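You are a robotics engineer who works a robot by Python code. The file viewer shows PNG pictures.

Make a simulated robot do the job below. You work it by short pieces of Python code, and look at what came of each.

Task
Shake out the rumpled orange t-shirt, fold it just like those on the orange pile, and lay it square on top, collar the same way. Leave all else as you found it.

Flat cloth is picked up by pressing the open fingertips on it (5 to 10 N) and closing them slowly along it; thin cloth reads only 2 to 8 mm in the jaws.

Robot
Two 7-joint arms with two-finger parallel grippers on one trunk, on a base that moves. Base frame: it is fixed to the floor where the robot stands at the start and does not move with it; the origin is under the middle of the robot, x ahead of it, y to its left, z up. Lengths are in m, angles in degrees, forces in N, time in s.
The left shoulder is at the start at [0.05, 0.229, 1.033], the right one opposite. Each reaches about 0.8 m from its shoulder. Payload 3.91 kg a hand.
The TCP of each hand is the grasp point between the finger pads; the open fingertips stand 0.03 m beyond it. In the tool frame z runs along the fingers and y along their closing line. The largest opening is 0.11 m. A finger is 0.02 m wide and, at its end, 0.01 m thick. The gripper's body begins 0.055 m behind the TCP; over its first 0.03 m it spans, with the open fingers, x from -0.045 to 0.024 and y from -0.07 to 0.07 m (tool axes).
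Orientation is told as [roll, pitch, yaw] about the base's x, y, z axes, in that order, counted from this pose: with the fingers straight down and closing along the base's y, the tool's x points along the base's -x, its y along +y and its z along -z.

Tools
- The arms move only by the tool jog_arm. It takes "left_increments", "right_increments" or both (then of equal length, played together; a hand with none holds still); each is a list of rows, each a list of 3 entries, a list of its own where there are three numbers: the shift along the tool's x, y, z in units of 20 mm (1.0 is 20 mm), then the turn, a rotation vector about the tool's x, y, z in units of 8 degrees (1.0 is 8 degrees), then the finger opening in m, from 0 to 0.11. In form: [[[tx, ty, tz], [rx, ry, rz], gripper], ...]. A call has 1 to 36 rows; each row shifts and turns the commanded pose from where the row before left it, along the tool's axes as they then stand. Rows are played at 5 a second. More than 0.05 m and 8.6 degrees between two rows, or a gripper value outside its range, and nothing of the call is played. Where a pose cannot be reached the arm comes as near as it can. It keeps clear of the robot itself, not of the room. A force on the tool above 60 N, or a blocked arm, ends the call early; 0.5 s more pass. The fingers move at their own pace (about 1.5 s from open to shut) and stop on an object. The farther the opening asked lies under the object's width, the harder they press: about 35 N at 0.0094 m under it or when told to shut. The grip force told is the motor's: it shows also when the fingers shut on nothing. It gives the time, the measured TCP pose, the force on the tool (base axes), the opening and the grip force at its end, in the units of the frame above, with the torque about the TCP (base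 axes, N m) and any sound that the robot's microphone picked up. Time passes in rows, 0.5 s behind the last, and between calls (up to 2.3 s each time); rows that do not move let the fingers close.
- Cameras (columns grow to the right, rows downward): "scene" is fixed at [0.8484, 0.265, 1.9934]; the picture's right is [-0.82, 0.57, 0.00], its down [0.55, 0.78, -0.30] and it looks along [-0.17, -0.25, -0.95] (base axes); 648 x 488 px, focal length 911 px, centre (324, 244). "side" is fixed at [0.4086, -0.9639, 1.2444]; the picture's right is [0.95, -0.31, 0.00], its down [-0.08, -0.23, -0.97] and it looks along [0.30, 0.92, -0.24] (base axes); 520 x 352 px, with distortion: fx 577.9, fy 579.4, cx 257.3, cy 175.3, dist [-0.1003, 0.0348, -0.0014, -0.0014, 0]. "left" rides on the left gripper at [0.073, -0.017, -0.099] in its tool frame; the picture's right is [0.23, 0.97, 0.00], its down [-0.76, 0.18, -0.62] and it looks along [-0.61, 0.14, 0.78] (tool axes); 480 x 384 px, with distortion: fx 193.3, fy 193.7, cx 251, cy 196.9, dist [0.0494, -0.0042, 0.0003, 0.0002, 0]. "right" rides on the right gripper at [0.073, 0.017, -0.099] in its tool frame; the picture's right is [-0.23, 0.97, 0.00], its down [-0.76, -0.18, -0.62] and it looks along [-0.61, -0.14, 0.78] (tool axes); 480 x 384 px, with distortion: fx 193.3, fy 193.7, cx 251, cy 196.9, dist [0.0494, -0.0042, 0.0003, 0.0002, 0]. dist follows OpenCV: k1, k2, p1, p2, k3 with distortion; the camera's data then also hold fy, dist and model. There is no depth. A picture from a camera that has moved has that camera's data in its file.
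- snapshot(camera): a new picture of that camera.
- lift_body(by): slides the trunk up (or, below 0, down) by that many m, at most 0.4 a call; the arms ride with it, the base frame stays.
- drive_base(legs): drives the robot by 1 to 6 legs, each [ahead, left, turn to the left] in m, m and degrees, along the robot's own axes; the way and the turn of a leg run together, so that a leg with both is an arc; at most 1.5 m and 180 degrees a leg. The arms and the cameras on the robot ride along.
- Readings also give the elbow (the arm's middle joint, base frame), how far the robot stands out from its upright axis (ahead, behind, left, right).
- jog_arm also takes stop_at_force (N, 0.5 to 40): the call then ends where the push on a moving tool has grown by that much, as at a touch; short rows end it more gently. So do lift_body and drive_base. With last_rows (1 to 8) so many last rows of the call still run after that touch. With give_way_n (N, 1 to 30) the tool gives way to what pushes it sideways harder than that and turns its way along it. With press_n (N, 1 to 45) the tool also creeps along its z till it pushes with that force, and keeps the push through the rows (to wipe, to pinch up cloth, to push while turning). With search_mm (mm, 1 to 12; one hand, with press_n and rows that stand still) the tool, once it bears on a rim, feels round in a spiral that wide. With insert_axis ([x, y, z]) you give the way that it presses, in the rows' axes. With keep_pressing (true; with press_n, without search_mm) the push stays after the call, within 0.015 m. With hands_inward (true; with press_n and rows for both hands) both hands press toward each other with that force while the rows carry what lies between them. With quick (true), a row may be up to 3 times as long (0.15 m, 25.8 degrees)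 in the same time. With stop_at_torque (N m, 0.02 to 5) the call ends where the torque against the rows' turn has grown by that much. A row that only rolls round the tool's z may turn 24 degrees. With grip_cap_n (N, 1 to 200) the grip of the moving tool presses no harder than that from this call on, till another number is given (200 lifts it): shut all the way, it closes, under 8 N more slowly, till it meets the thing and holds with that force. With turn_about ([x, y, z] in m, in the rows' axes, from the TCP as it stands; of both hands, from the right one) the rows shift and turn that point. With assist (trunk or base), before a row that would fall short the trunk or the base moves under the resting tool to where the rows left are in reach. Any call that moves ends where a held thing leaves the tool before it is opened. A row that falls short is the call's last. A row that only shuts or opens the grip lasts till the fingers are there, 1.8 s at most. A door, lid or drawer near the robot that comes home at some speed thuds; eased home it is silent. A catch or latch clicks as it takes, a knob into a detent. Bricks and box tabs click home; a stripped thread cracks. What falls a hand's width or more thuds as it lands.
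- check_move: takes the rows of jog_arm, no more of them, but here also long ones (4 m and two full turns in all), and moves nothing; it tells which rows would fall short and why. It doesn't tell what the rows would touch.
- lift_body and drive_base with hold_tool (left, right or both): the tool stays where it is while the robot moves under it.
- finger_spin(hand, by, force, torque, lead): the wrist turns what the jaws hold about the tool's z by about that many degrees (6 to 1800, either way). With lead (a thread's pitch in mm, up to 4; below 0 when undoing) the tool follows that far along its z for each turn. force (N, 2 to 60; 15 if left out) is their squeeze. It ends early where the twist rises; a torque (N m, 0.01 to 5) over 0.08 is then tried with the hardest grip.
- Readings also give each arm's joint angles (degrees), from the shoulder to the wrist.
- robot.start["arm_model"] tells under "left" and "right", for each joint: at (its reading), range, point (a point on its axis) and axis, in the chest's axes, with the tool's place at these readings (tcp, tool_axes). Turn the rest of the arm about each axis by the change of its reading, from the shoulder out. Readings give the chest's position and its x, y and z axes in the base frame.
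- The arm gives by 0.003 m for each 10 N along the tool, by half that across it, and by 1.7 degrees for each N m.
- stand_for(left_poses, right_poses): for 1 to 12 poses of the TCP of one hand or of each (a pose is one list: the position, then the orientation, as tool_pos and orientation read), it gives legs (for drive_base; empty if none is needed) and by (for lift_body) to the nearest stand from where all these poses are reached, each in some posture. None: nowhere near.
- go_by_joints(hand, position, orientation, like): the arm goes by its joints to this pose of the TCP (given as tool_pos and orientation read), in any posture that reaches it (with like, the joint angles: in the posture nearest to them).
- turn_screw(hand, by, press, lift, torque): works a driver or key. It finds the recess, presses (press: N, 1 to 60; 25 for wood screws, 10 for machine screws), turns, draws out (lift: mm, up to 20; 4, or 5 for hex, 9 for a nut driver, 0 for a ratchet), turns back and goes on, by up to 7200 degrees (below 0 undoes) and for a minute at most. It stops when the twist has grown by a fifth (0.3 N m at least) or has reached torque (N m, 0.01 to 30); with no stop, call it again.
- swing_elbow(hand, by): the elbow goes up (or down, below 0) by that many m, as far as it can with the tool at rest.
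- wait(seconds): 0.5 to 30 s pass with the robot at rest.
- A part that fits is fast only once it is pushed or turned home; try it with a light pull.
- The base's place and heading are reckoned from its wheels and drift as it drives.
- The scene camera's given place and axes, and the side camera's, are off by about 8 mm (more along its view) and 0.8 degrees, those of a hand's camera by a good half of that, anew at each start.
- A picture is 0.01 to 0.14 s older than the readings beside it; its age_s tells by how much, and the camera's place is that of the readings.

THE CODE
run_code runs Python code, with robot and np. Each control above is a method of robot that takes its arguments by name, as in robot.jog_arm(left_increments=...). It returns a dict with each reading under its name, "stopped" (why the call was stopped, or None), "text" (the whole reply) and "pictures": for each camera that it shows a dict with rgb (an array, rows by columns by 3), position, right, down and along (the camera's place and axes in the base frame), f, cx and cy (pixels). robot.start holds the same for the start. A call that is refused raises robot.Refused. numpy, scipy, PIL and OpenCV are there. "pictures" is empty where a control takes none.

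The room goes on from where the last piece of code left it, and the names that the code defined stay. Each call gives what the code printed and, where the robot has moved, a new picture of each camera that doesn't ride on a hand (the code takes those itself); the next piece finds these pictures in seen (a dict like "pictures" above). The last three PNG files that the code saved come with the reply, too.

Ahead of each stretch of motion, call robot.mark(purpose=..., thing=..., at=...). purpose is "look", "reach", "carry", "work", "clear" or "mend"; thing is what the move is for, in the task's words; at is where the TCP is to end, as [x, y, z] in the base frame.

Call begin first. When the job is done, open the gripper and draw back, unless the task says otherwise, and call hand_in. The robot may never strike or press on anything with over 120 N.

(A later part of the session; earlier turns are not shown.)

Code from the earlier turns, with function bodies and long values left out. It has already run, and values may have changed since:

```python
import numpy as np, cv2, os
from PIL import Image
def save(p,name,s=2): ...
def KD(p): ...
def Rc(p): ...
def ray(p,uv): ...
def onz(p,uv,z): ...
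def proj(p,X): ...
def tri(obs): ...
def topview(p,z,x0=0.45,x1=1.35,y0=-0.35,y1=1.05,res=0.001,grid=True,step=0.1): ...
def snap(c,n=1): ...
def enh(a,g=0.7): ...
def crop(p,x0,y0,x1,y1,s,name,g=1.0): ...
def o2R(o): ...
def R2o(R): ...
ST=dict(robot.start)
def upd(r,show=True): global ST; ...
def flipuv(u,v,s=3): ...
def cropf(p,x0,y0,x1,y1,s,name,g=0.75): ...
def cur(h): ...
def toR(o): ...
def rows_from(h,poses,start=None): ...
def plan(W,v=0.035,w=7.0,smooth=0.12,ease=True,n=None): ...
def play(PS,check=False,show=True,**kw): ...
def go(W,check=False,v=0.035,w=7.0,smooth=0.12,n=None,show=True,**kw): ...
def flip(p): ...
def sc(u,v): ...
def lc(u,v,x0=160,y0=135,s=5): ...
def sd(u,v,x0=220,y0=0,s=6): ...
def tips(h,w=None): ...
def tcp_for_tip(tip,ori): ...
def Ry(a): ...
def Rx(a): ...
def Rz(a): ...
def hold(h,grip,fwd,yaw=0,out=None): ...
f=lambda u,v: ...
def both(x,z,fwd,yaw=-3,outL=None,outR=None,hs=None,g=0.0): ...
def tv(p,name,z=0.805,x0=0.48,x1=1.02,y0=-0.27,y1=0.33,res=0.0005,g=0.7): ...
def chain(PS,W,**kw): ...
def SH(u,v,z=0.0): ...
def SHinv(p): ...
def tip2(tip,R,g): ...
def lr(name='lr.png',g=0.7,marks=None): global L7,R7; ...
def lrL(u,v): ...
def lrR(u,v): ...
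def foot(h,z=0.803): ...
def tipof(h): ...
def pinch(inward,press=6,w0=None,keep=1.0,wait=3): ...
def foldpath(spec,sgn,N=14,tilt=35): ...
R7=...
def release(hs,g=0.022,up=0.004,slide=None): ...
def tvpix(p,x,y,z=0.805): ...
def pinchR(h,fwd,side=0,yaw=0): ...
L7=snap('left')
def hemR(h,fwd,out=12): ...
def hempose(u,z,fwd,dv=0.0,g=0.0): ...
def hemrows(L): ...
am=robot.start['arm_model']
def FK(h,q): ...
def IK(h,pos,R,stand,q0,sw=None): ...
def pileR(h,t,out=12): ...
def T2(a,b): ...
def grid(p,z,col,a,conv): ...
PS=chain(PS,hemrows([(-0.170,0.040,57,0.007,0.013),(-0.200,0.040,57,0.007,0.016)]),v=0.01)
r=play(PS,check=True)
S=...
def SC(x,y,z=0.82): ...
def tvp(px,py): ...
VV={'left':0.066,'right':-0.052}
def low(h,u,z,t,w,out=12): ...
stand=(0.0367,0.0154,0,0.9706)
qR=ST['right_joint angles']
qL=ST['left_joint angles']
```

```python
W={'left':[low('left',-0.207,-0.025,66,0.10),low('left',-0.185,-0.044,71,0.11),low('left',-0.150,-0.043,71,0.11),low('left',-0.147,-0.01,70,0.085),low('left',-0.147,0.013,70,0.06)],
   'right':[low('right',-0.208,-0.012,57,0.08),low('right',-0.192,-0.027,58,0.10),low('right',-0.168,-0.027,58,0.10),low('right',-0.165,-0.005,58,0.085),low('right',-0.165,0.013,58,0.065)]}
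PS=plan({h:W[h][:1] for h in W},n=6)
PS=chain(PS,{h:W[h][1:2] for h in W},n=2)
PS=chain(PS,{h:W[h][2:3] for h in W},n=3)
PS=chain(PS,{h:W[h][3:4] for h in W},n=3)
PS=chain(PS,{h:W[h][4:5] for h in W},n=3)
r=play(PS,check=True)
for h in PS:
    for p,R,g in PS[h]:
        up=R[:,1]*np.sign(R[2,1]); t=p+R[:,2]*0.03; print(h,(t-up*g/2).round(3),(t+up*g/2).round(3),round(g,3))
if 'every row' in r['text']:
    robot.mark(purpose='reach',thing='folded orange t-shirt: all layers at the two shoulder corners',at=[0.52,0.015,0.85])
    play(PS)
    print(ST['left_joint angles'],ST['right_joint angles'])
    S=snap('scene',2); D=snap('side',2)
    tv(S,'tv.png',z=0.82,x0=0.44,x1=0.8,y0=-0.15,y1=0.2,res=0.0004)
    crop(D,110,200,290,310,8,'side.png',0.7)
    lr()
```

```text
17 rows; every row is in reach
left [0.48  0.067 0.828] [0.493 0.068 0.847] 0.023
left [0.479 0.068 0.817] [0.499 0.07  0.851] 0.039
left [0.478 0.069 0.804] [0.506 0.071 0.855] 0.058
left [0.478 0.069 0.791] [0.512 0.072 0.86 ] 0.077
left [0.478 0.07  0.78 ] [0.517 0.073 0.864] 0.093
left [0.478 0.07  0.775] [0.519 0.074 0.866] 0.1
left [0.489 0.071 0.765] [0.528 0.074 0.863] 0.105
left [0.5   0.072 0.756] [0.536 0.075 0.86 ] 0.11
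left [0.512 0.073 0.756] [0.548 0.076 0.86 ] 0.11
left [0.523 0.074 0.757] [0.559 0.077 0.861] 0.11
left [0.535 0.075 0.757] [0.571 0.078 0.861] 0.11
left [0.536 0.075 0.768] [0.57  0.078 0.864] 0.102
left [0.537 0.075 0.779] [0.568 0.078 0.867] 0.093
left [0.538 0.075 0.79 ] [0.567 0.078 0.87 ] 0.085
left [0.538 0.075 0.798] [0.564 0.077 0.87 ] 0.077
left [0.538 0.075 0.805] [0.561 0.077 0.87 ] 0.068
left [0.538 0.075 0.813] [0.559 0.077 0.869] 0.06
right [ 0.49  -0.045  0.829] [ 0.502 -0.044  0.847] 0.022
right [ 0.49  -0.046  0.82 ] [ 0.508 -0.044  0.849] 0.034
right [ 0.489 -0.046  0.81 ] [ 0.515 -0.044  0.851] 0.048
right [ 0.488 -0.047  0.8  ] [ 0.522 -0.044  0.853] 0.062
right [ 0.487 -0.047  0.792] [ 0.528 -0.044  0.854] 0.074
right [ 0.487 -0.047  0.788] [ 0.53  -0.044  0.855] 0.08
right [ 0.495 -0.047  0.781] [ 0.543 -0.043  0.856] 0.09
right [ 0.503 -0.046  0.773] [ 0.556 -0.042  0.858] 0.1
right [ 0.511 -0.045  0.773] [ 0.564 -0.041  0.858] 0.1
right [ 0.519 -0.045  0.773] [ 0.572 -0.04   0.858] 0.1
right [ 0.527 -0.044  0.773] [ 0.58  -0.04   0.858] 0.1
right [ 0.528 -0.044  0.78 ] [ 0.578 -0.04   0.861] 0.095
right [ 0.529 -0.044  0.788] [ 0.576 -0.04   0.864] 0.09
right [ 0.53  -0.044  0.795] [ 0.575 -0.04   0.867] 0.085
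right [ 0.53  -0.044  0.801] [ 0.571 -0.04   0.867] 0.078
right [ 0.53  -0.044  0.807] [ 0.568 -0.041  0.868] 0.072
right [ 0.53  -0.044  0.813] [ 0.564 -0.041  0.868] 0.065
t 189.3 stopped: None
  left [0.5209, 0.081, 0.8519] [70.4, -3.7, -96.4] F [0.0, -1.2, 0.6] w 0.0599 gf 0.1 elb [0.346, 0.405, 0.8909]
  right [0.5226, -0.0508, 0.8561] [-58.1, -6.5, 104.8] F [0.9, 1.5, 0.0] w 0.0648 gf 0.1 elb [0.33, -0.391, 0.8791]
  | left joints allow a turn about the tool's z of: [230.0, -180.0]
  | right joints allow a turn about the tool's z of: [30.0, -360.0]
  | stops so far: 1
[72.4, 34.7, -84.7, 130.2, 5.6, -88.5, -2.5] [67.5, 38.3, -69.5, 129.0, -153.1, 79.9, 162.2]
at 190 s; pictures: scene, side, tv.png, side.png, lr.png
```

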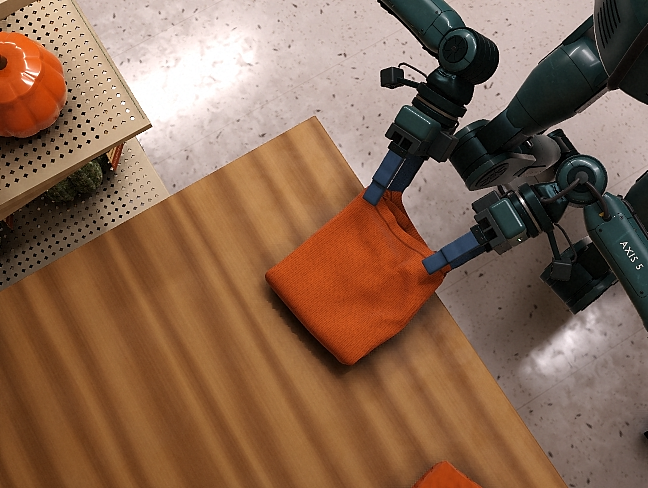

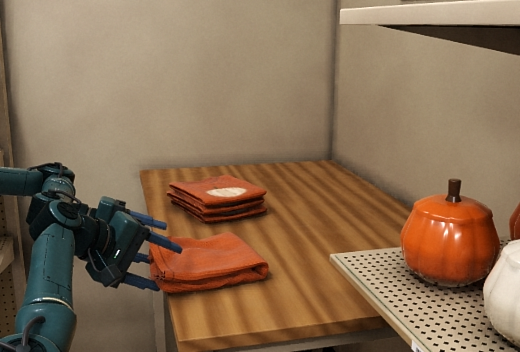

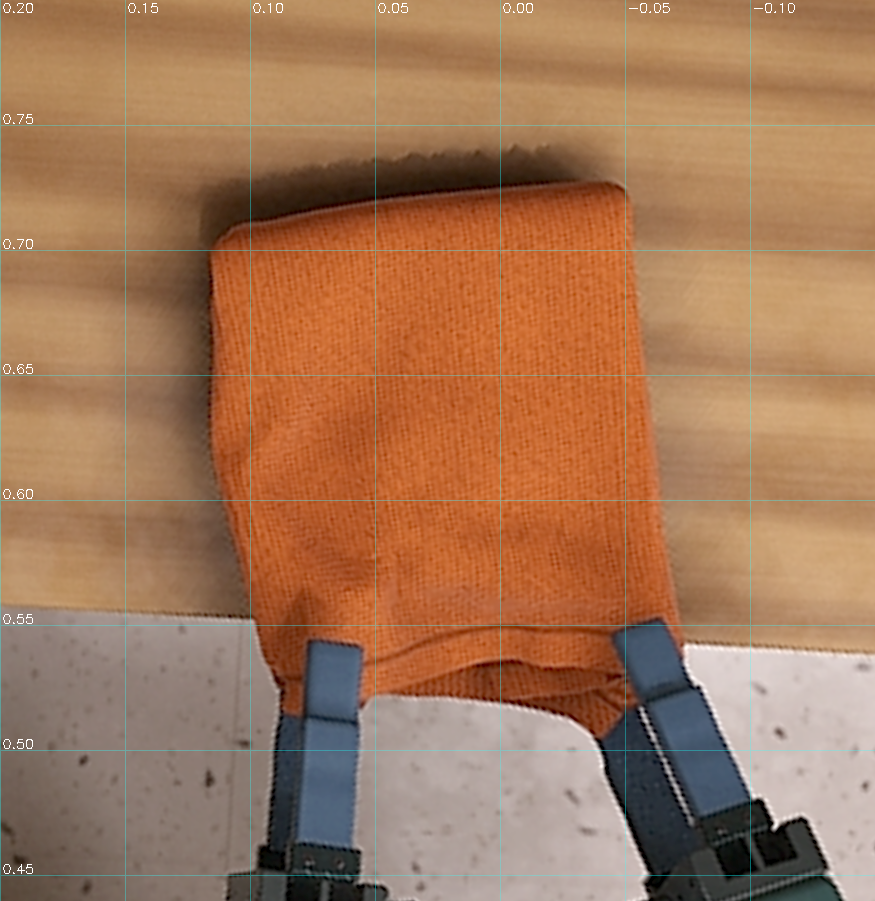

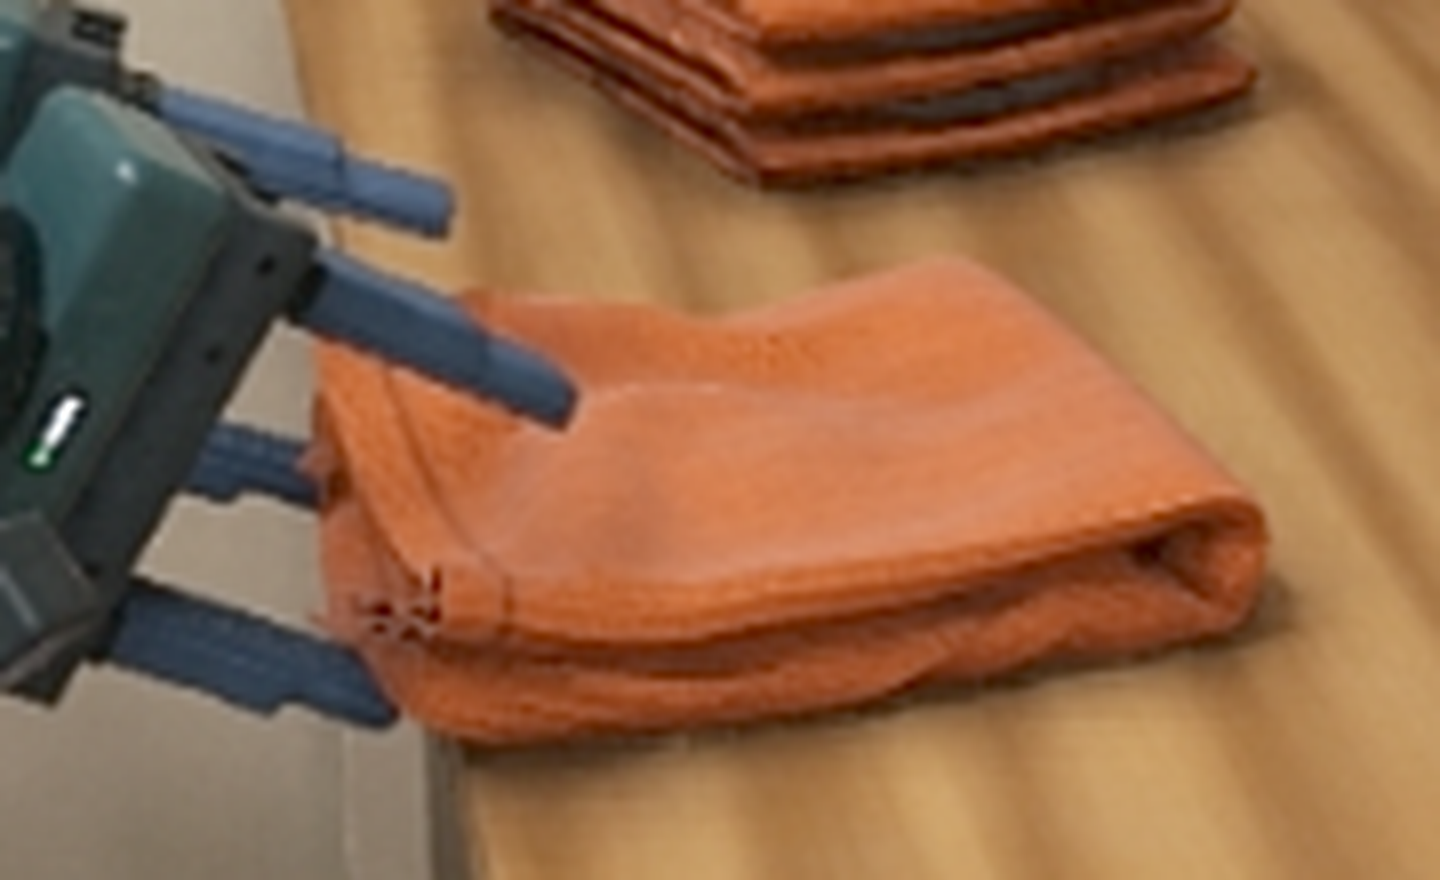

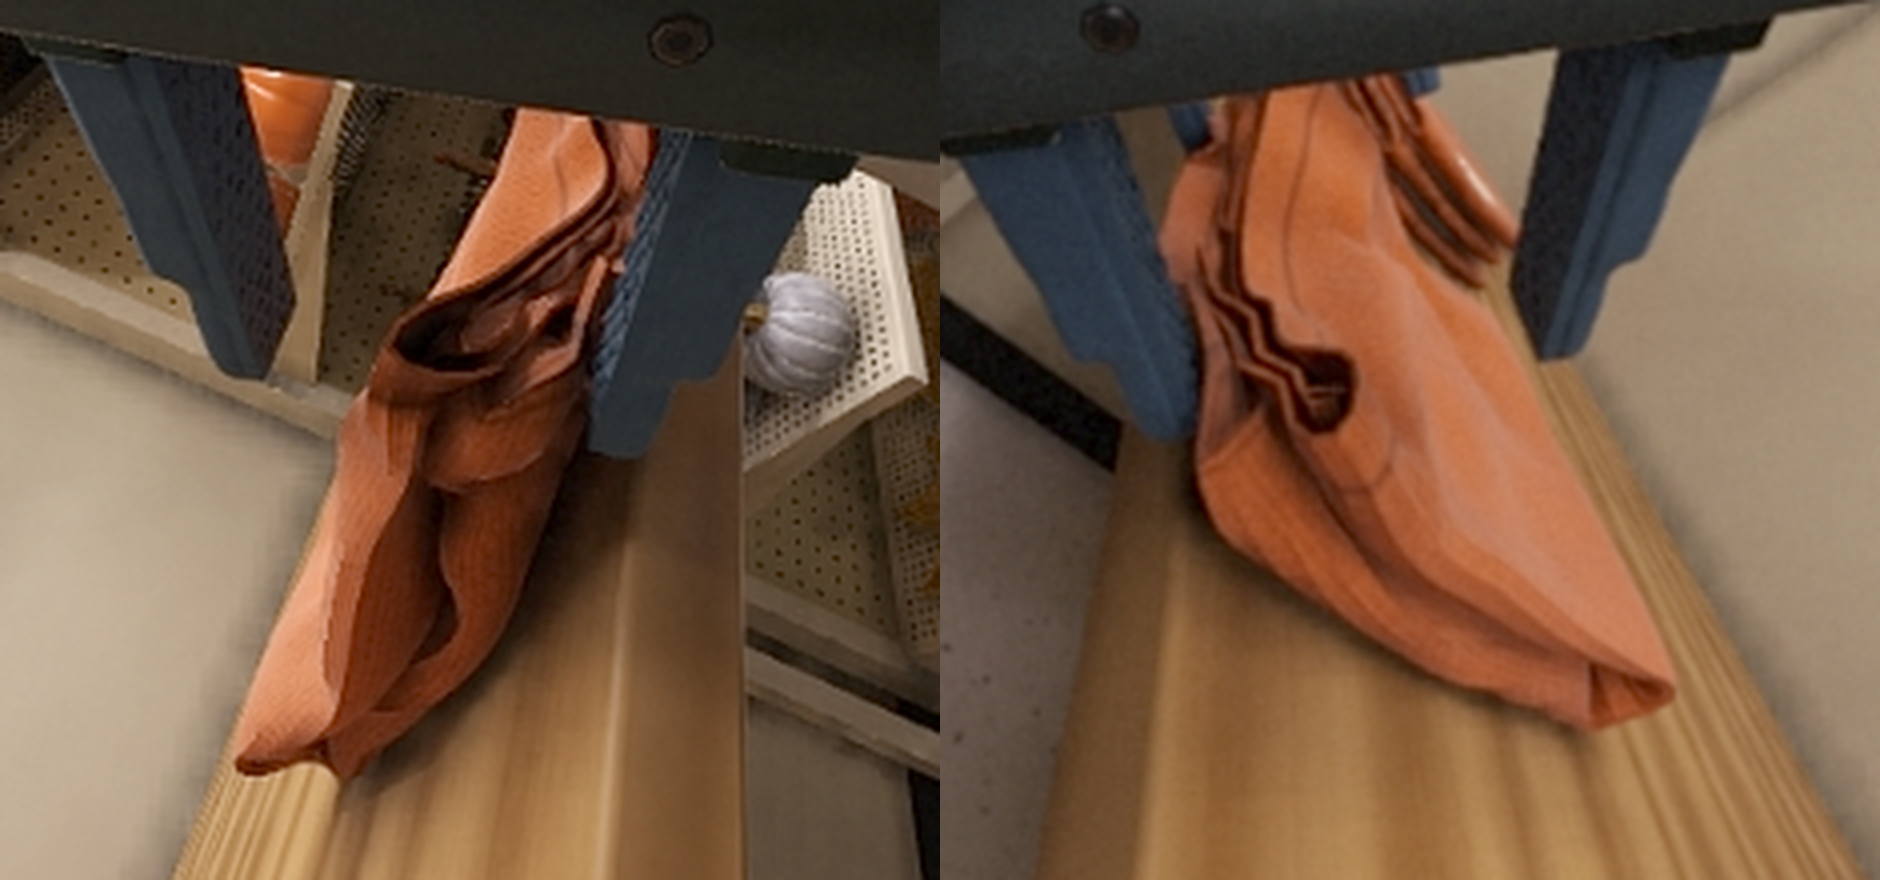

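```python
W={'left':[low('left',-0.140,0.0125,70,0.04),low('left',-0.135,0.0125,70,0.026)],
   'right':[low('right',-0.152,0.0125,59,0.045),low('right',-0.141,0.0125,60,0.026)]}
PS=plan({h:W[h][:1] for h in W},n=3)
PS=chain(PS,{h:W[h][1:2] for h in W},n=3)
r=play(PS,check=True)
if 'every row' in r['text']:
    play(PS)
    print(ST['left_joint angles'],ST['right_joint angles'])
    S=snap('scene',2); D=snap('side',2)
    tv(S,'tv.png',z=0.82,x0=0.44,x1=0.8,y0=-0.15,y1=0.2,res=0.0004)
    crop(D,110,200,290,310,8,'side.png',0.7)
    lr()
```

```text
6 rows; every row is in reach
t 191.2 stopped: None
  left [0.526, 0.0802, 0.834] [70.5, -4.2, -96.5] F [-0.4, -1.2, 0.4] w 0.0263 gf 0.4 elb [0.343, 0.406, 0.8849]
  right [0.5351, -0.049, 0.8383] [-60.7, -5.7, 105.1] F [0.6, 1.6, 0.1] w 0.0263 gf 0.0 elb [0.3261, -0.39, 0.8669]
  | left joints allow a turn about the tool's z of: [230.0, -180.0]
  | right joints allow a turn about the tool's z of: [20.0, -360.0]
  | stops so far: 1
[71.1, 34.9, -87.1, 128.5, 2.7, -86.1, -0.5] [64.6, 38.3, -71.5, 126.7, -159.7, 75.9, 162.2]
at 192 s; pictures: scene, side, tv.png, side.png, lr.png
```

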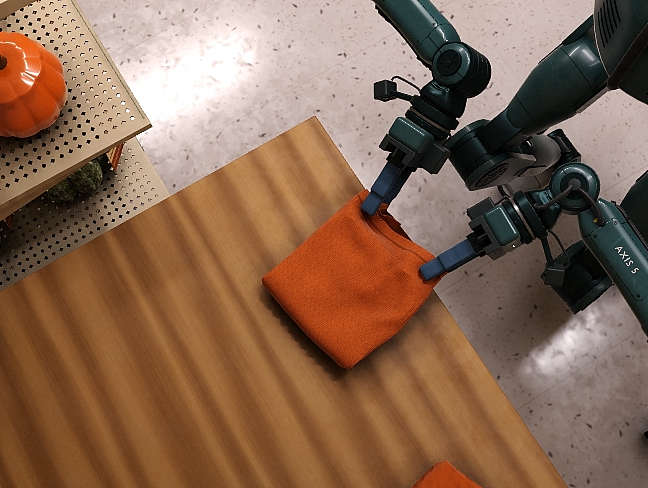

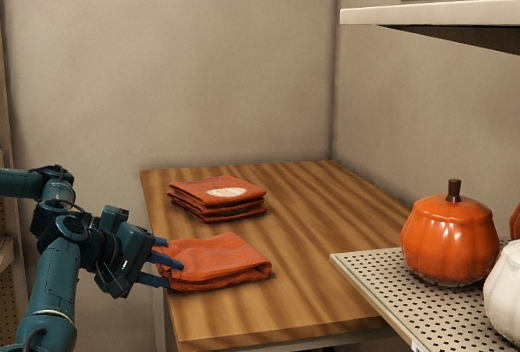

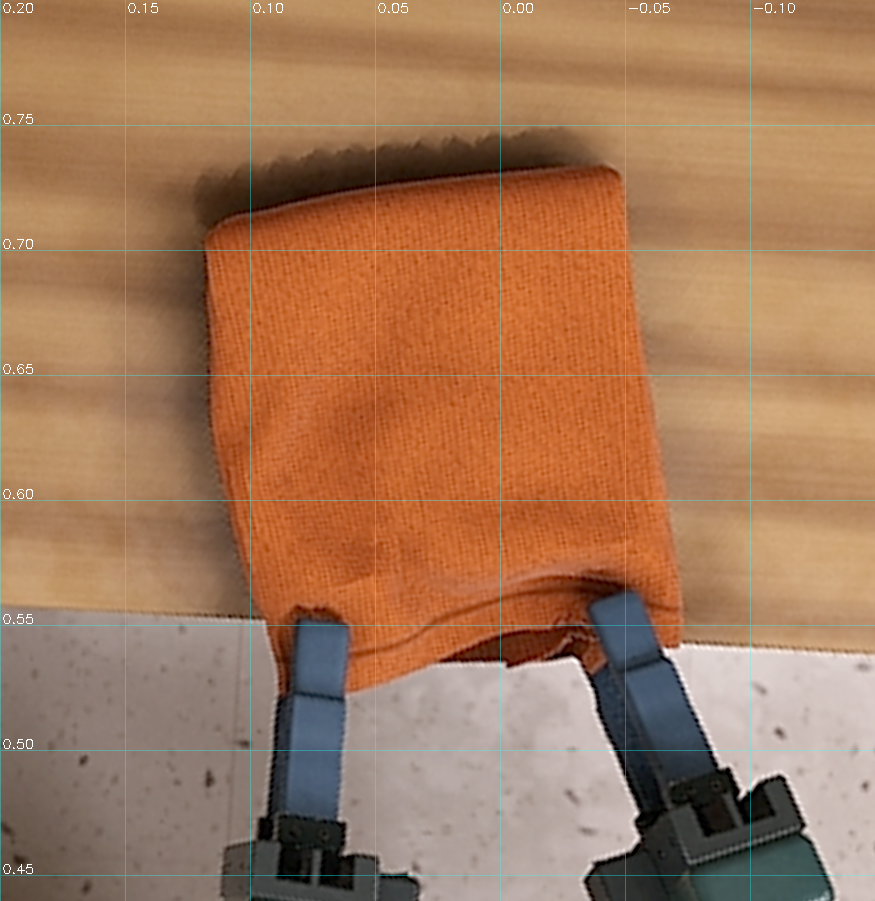

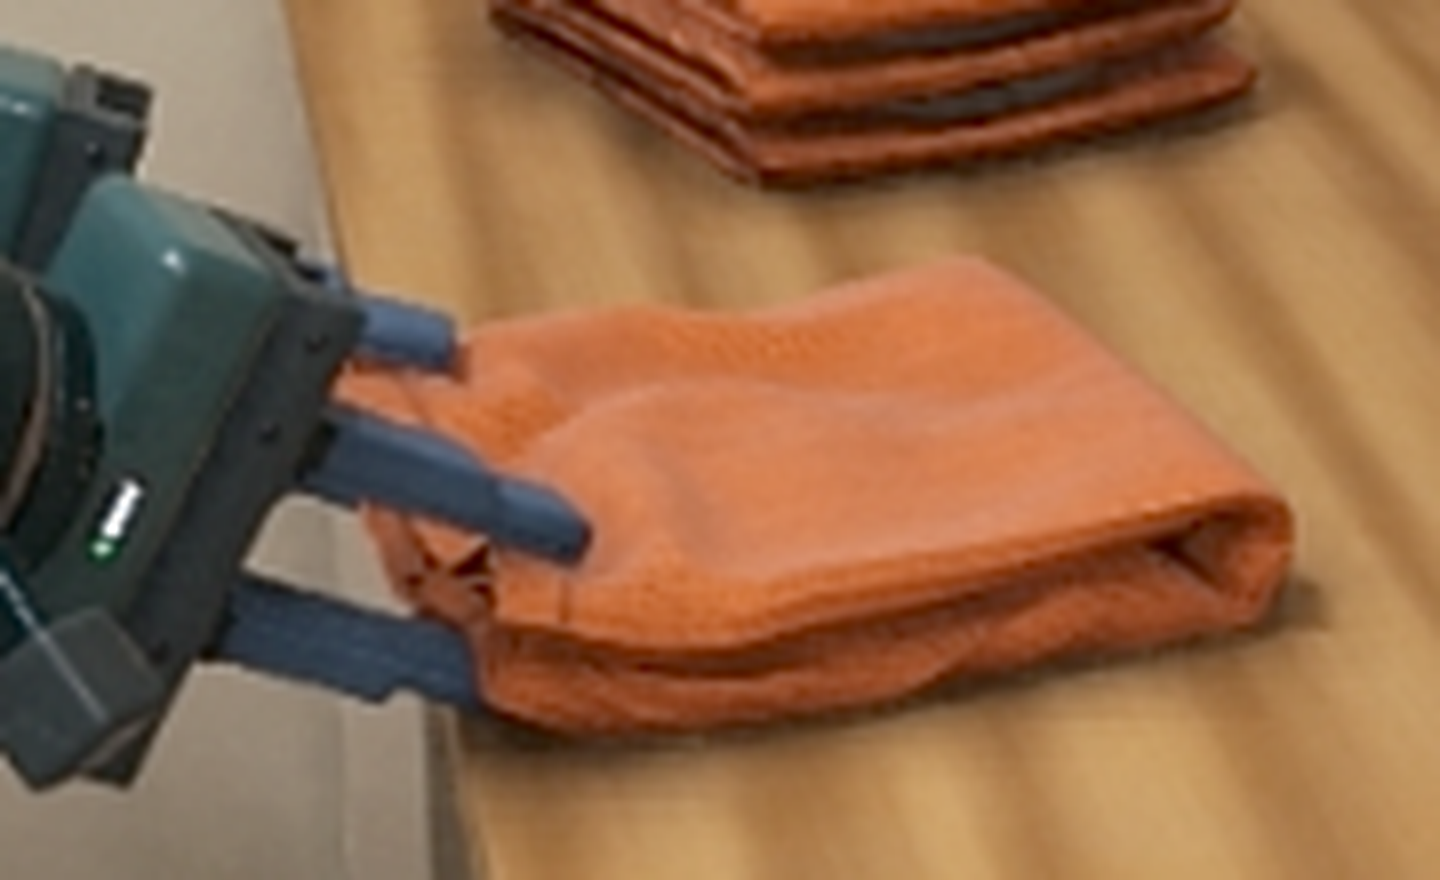

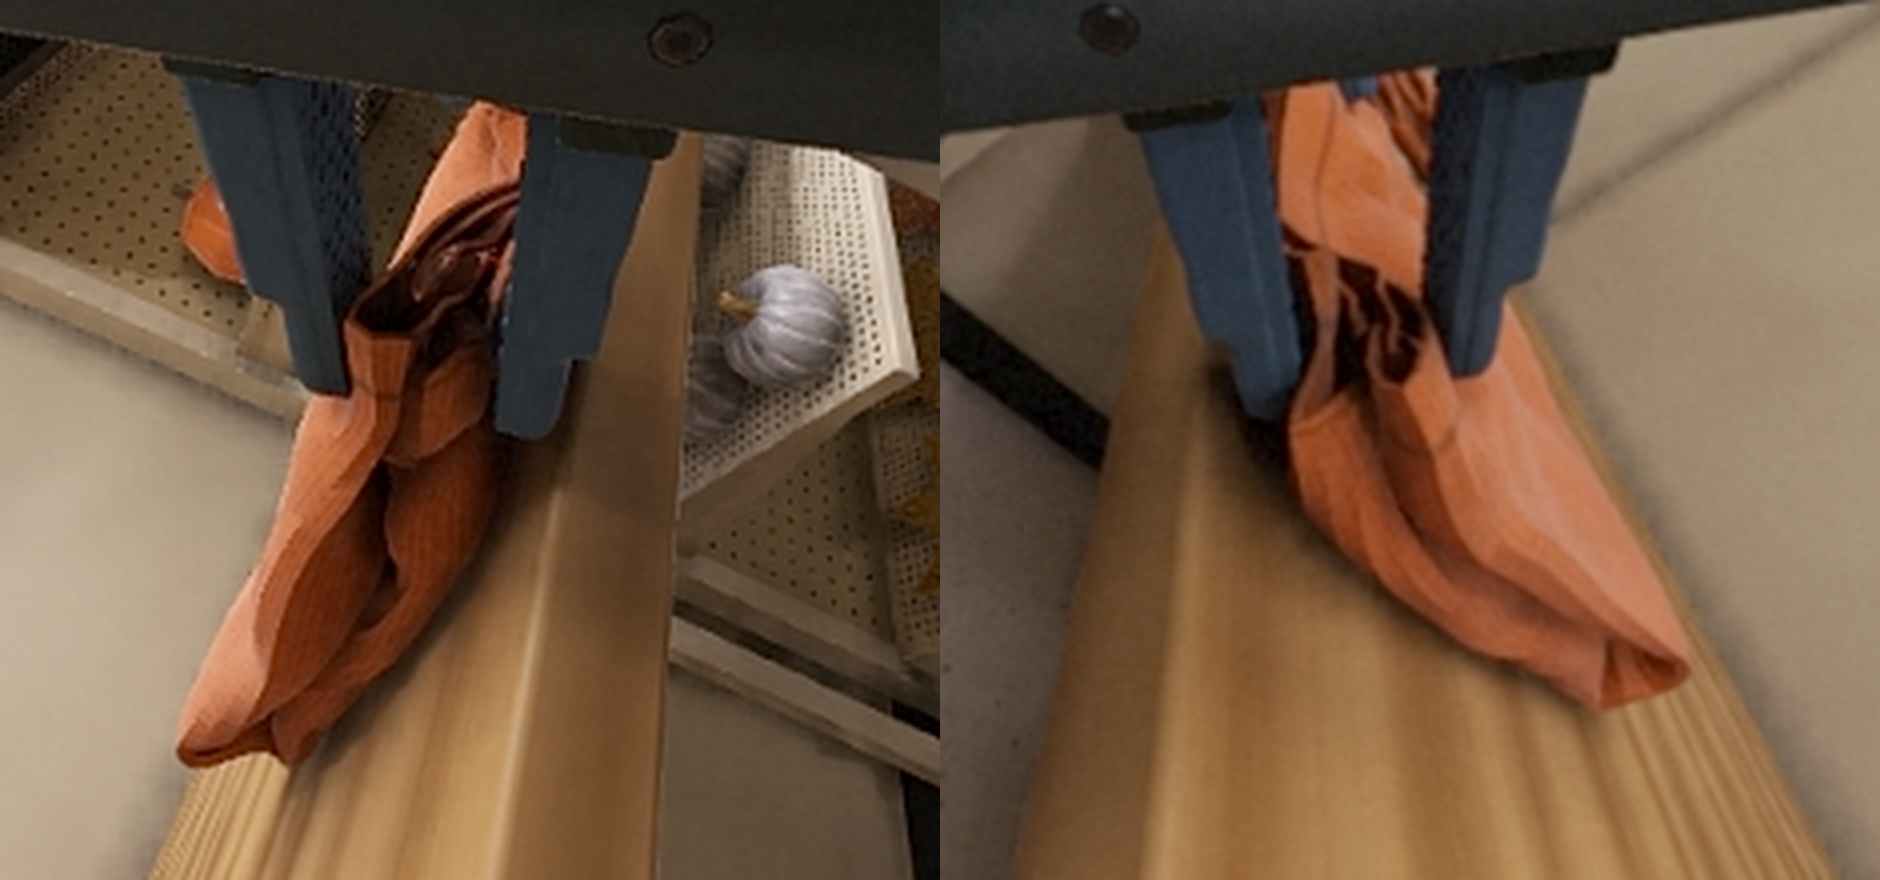

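```python
PS={}
for h in('left','right'):
    p,R=cur(h); PS[h]=[(p,R,0.018),(p,R,0.010),(p,R,0.0),(p,R,0.0)]
play(PS)
S=snap('scene',2); D=snap('side',2)
tv(S,'tv.png',z=0.82,x0=0.44,x1=0.8,y0=-0.15,y1=0.2,res=0.0004)
crop(D,110,200,290,310,8,'side.png',0.7)
lr()
for h in('left','right'): print(h,tipof(h),SHinv(tipof(h)))
```

```text
t 198.2 stopped: None
  left [0.5259, 0.0803, 0.8343] [70.4, -4.2, -96.5] F [-0.5, -1.3, 0.5] w 0.0067 gf 34.5 elb [0.343, 0.406, 0.886]
  right [0.5348, -0.0489, 0.8386] [-60.7, -5.7, 105.2] F [0.6, 1.7, 0.1] w 0.0059 gf 35.4 elb [0.3261, -0.39, 0.8669]
  | left joints allow a turn about the tool's z of: [230.0, -180.0]
  | right joints allow a turn about the tool's z of: [20.0, -360.0]
  | stops so far: 1
left [0.5539 0.0764 0.8243] [-0.1311  0.0658  0.0243]
right [ 0.5597 -0.0406  0.824 ] [-0.135  -0.0512  0.024 ]
at 198 s; pictures: scene, side, tv.png, side.png, lr.png
```

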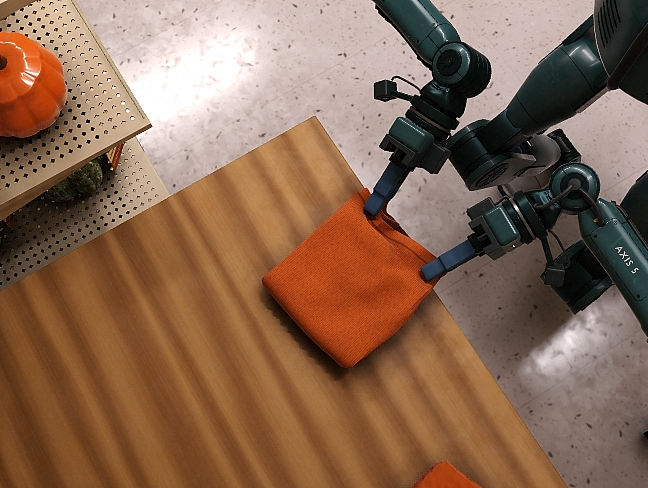

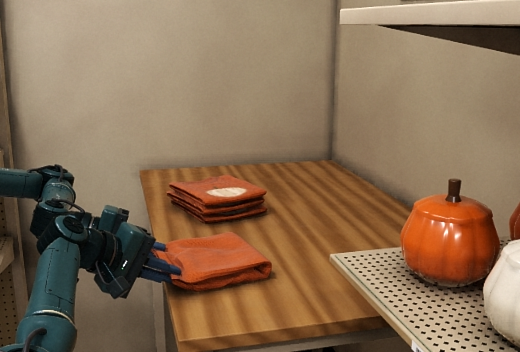

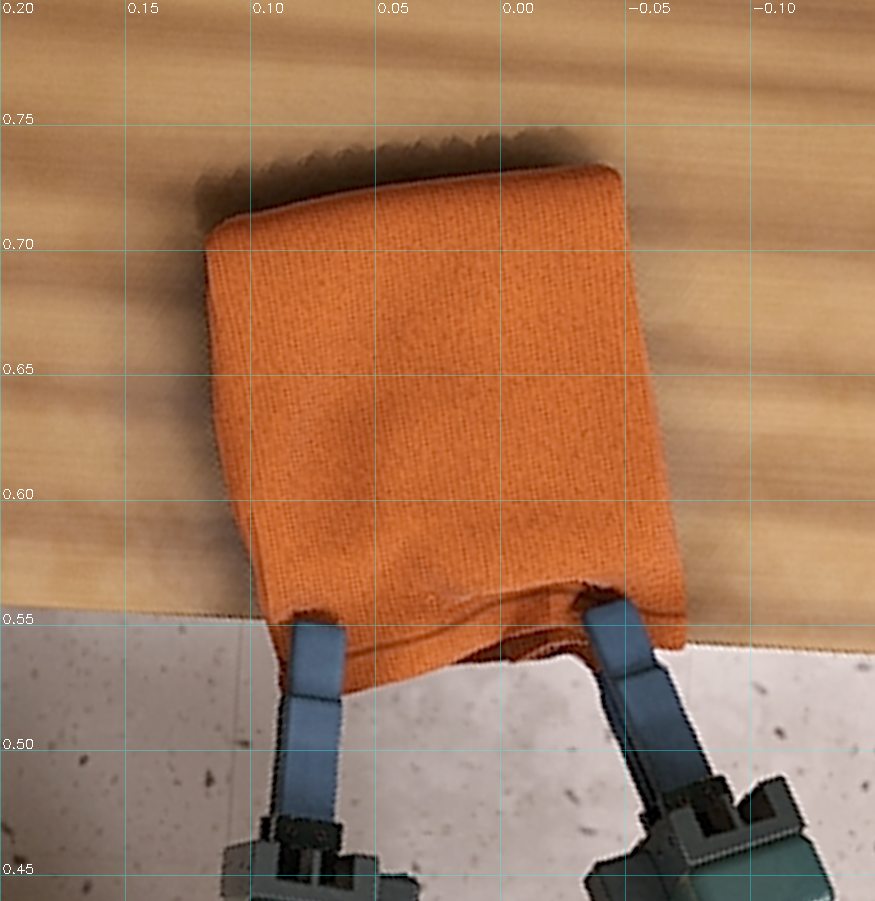

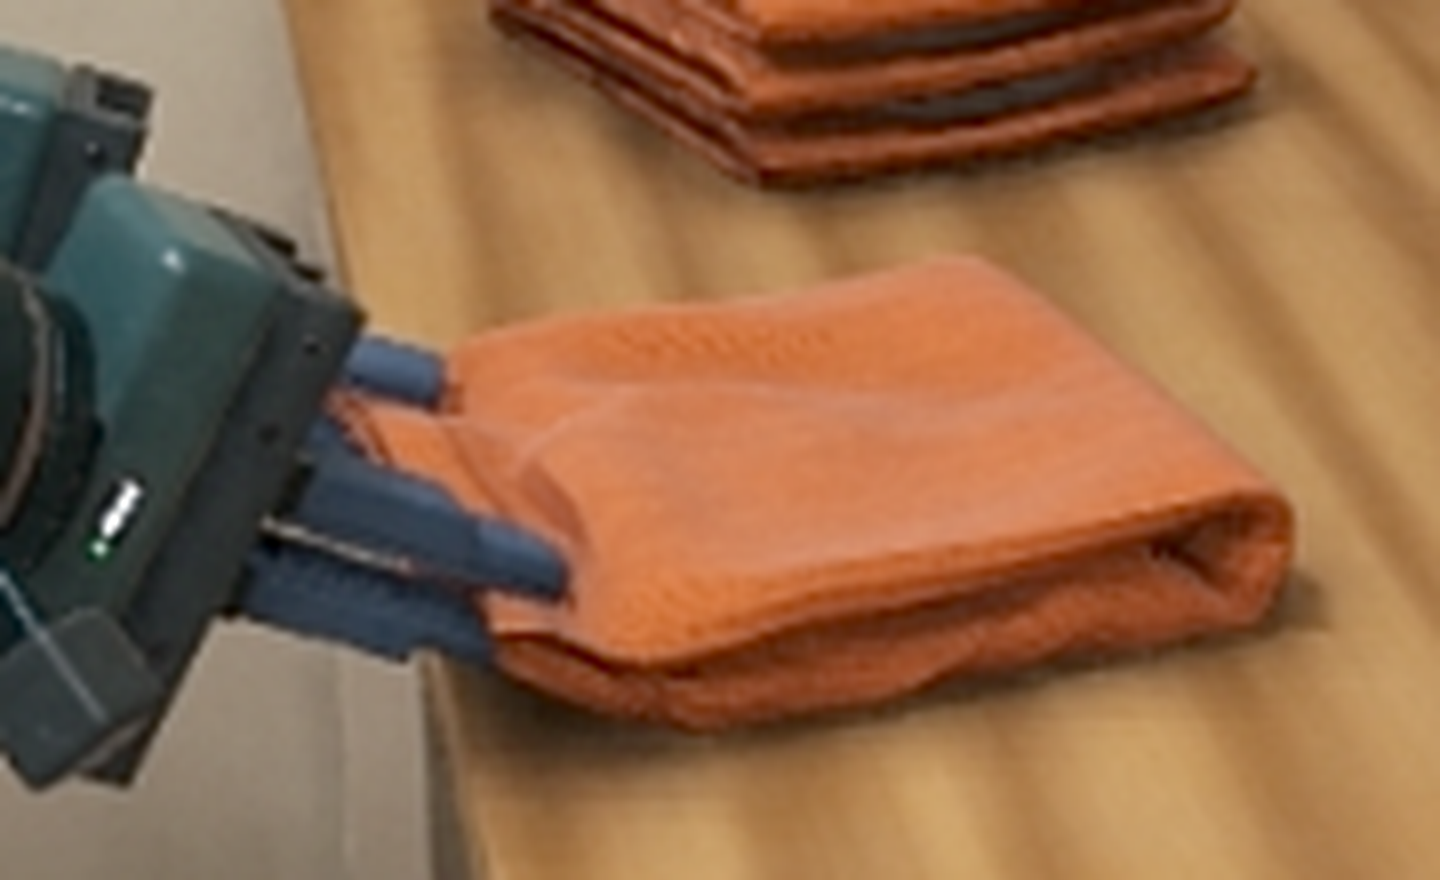

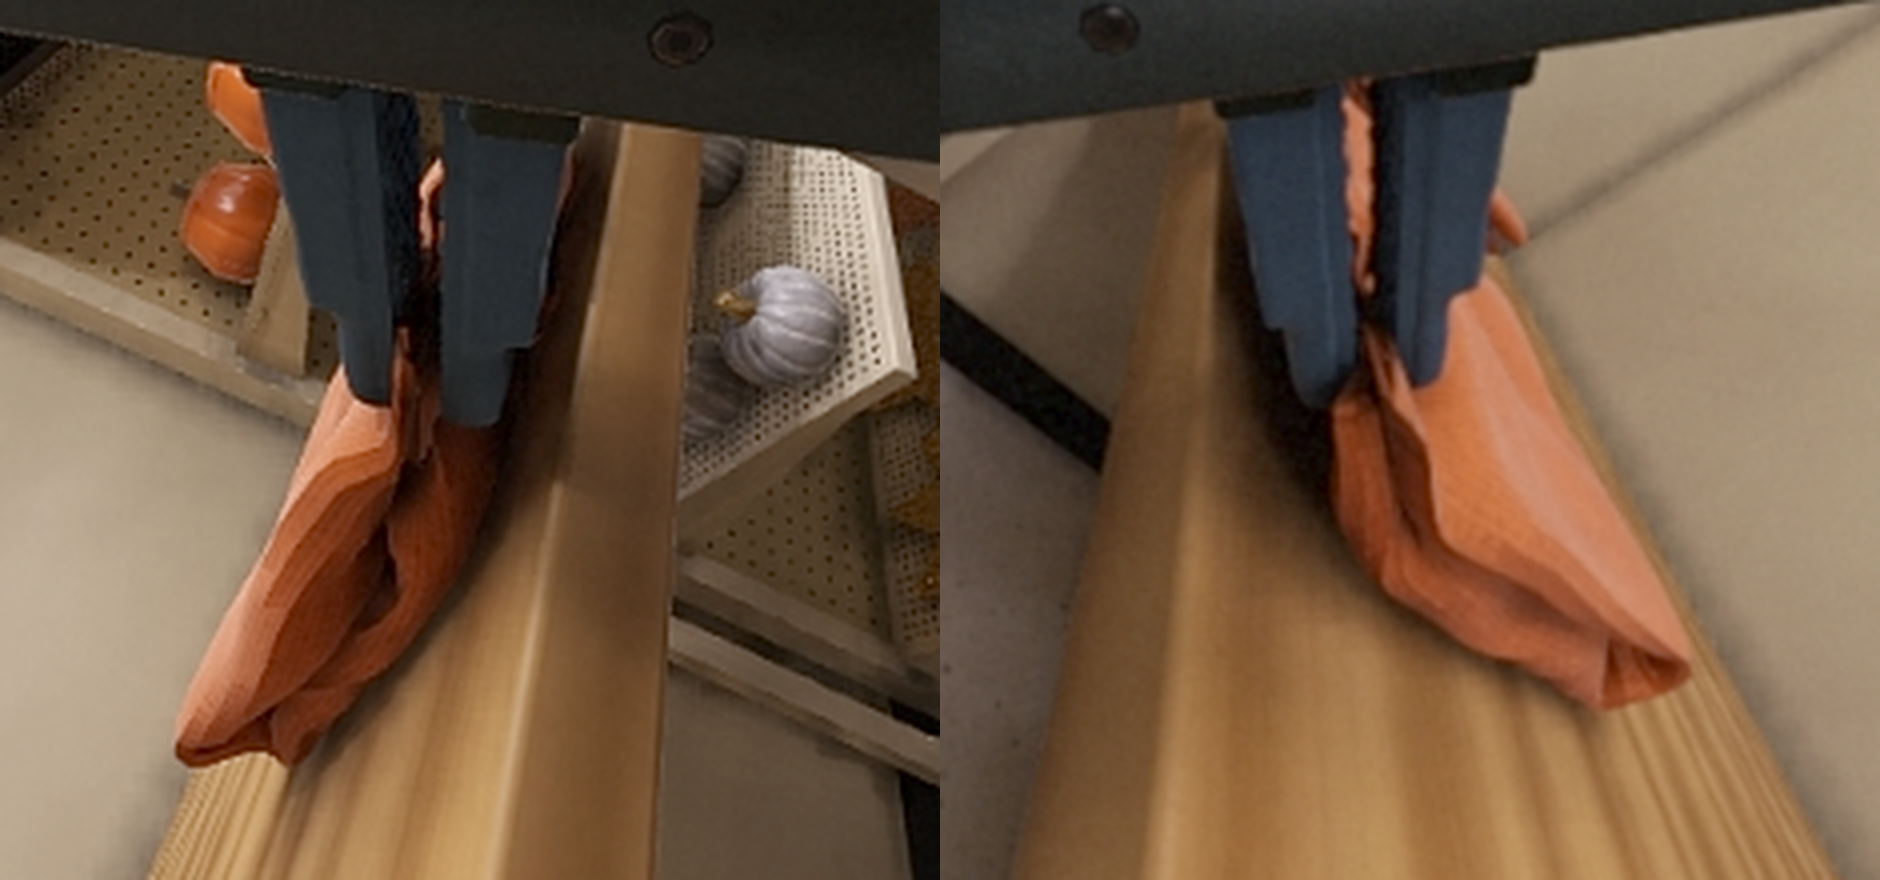

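```python
PA=105.5; PF=np.array([0.7635,0.3005,0.858])
def PL(s,b,h=0.0): return PF+Rz(PA)@np.array([s,-b,h])
def PLinv(p): q=Rz(PA).T@(np.array(p)-PF); return np.array([q[0],-q[1],q[2]])
BB={'left':-0.062,'right':0.055}; DL={'left':0.0,'right':0.012}; OUT={'left':14,'right':10}
def laypose(h,s,hh,t,k=0.0):
    """k: 0 hanging (right grip higher) .. 1 lying (right grip further)"""
    return tip2(PL(s+DL[h]*k,BB[h],hh+DL[h]*(1-k)),pileR(h,t,OUT[h]),0.0)
path=[(-0.02,0.16,0,0),(0.08,0.11,18,0.3),(0.165,0.025,30,1),(0.205,0.04,25,1)]
def segd(a,b,c):
    t=np.clip((c-a)@(b-a)/((b-a)@(b-a)),0,1); return np.linalg.norm(a+t*(b-a)-c)
def shelfd(P_):
    pts=np.linspace(P_[1],P_[3],8); return min(np.hypot(max(p[0]-0.19,0),max(0.54-p[1],0)) for p in pts)
def evalstand(stand,verbose=False):
    res={}
    cl=9
    for h,q0 in(('left',[76,-10,-79,99,58,-100,79]),('right',[66,55,-54,114,-92,110,85])):
        rg=np.array(am[h]['range']); ms=[]
        for x in path:
            p,R,g=laypose(h,*x); best=None
            for sw0 in((70,) if h=='left' else (70,90)):
                q,er,P_,sw=IK(h,p,R,stand,q0,sw0); mg=min((q-rg[:,0]).min(),(rg[:,1]-q).min())-er-max(0,25-q[3])*0.5
                if best is None or mg>best[0]: best=(mg,q,P_,sw)
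            q0=best[1]; ms.append(round(best[0]))
            if h=='left': cl=min(cl,shelfd(best[2]))
            if verbose: print(h,x,best[1].round(0),'sw',round(best[3]),'elb',best[2][3].round(2),'wr',best[2][5].round(2))
        res[h]=ms
    return res,round(cl,3)
import time
t0=time.time()
for hd in(30,38,45):
  for bx,by in((0.34,0.16),(0.34,0.2),(0.37,0.17),(0.37,0.21),(0.31,0.2)):
    print(hd,bx,by,*evalstand((bx,by,hd,1.27)))
print(time.time()-t0)
```

```text
30 0.34 0.16 {'left': [14, 28, 37, 35], 'right': [23, 13, -64, -71]} 0.092
30 0.34 0.2 {'left': [14, 27, 34, 31], 'right': [23, 13, -40, -47]} 0.096
30 0.37 0.17 {'left': [12, 21, 31, 29], 'right': [24, 13, -51, -60]} 0.102
30 0.37 0.21 {'left': [12, 21, 28, 25], 'right': [24, 13, -26, -35]} 0.116
30 0.31 0.2 {'left': [15, 34, 40, 37], 'right': [22, 12, -49, -55]} 0.079
38 0.34 0.16 {'left': [15, 35, 44, 42], 'right': [24, 13, -46, -52]} 0.078
38 0.34 0.2 {'left': [9, 34, 41, 39], 'right': [24, 13, -23, -29]} 0.078
38 0.37 0.17 {'left': [14, 28, 37, 36], 'right': [25, 14, -31, -38]} 0.091
38 0.37 0.21 {'left': [10, 28, 34, 32], 'right': [25, 14, -8, -14]} 0.096
38 0.31 0.2 {'left': [6, 35, 47, 45], 'right': [23, 13, -30, -38]} 0.061
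45 0.34 0.16 {'left': [8, 36, 50, 49], 'right': [25, 13, -24, -33]} 0.071
45 0.34 0.2 {'left': [2, 31, 47, 45], 'right': [24, 14, 10, -8]} 0.066
45 0.37 0.17 {'left': [10, 34, 44, 42], 'right': [25, 14, -13, -22]} 0.08
45 0.37 0.21 {'left': [3, 33, 40, 38], 'right': [25, 15, 12, 15]} 0.08
45 0.31 0.2 {'left': [-4, 27, 43, 46], 'right': [23, 13, -9, -16]} 0.052
9.173810005187988
at 198 s; pictures: none, as the robot has not moved
```

```python
robot.mark(purpose='carry',thing='folded orange t-shirt, to the orange pile',at=[0.53,0.015,1.125])
r=upd(robot.lift_body(by=0.29))
print(ST['left_joint angles'],ST['right_joint angles'],ST['robot x, y, heading'],ST['chest position'],ST['trunk travel left (down, up)'],ST['stands out'])
S=snap('scene',2); D=snap('side',2); L7=snap('left'); R7=snap('right')
save(S['rgb'],'scene.png',2)
crop(D,0,0,320,352,4,'side.png',0.7)
a=np.hstack([cv2.resize(enh(flip(L7),0.7),None,fx=2,fy=2,interpolation=cv2.INTER_LANCZOS4),cv2.resize(enh(flip(R7),0.7),None,fx=2,fy=2,interpolation=cv2.INTER_LANCZOS4)])
Image.fromarray(a).save('full.png')
```

```text
t 202.2 stopped: None
  left [0.5261, 0.08, 1.1238] [70.4, -4.2, -96.5] F [-0.2, -1.6, -0.2] w 0.0067 gf 34.8 elb [0.3439, 0.405, 1.1759]
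  right [0.5355, -0.0492, 1.1274] [-60.7, -5.7, 105.1] F [0.7, 1.6, -0.3] w 0.0059 gf 34.8 elb [0.3261, -0.3912, 1.1601]
  | stops so far: 1
[71.5, 34.8, -87.1, 128.5, 3.2, -86.2, -0.4] [65.6, 38.5, -72.4, 126.7, -159.4, 75.6, 162.9] [0.0425, 0.0151, 0.0] [0.0419, 0.0156, 1.2591] [-0.48, 0.023] [0.53, 0.3, 0.45, 0.47]
at 203 s; pictures: scene, side, scene.png, side.png, full.png
```

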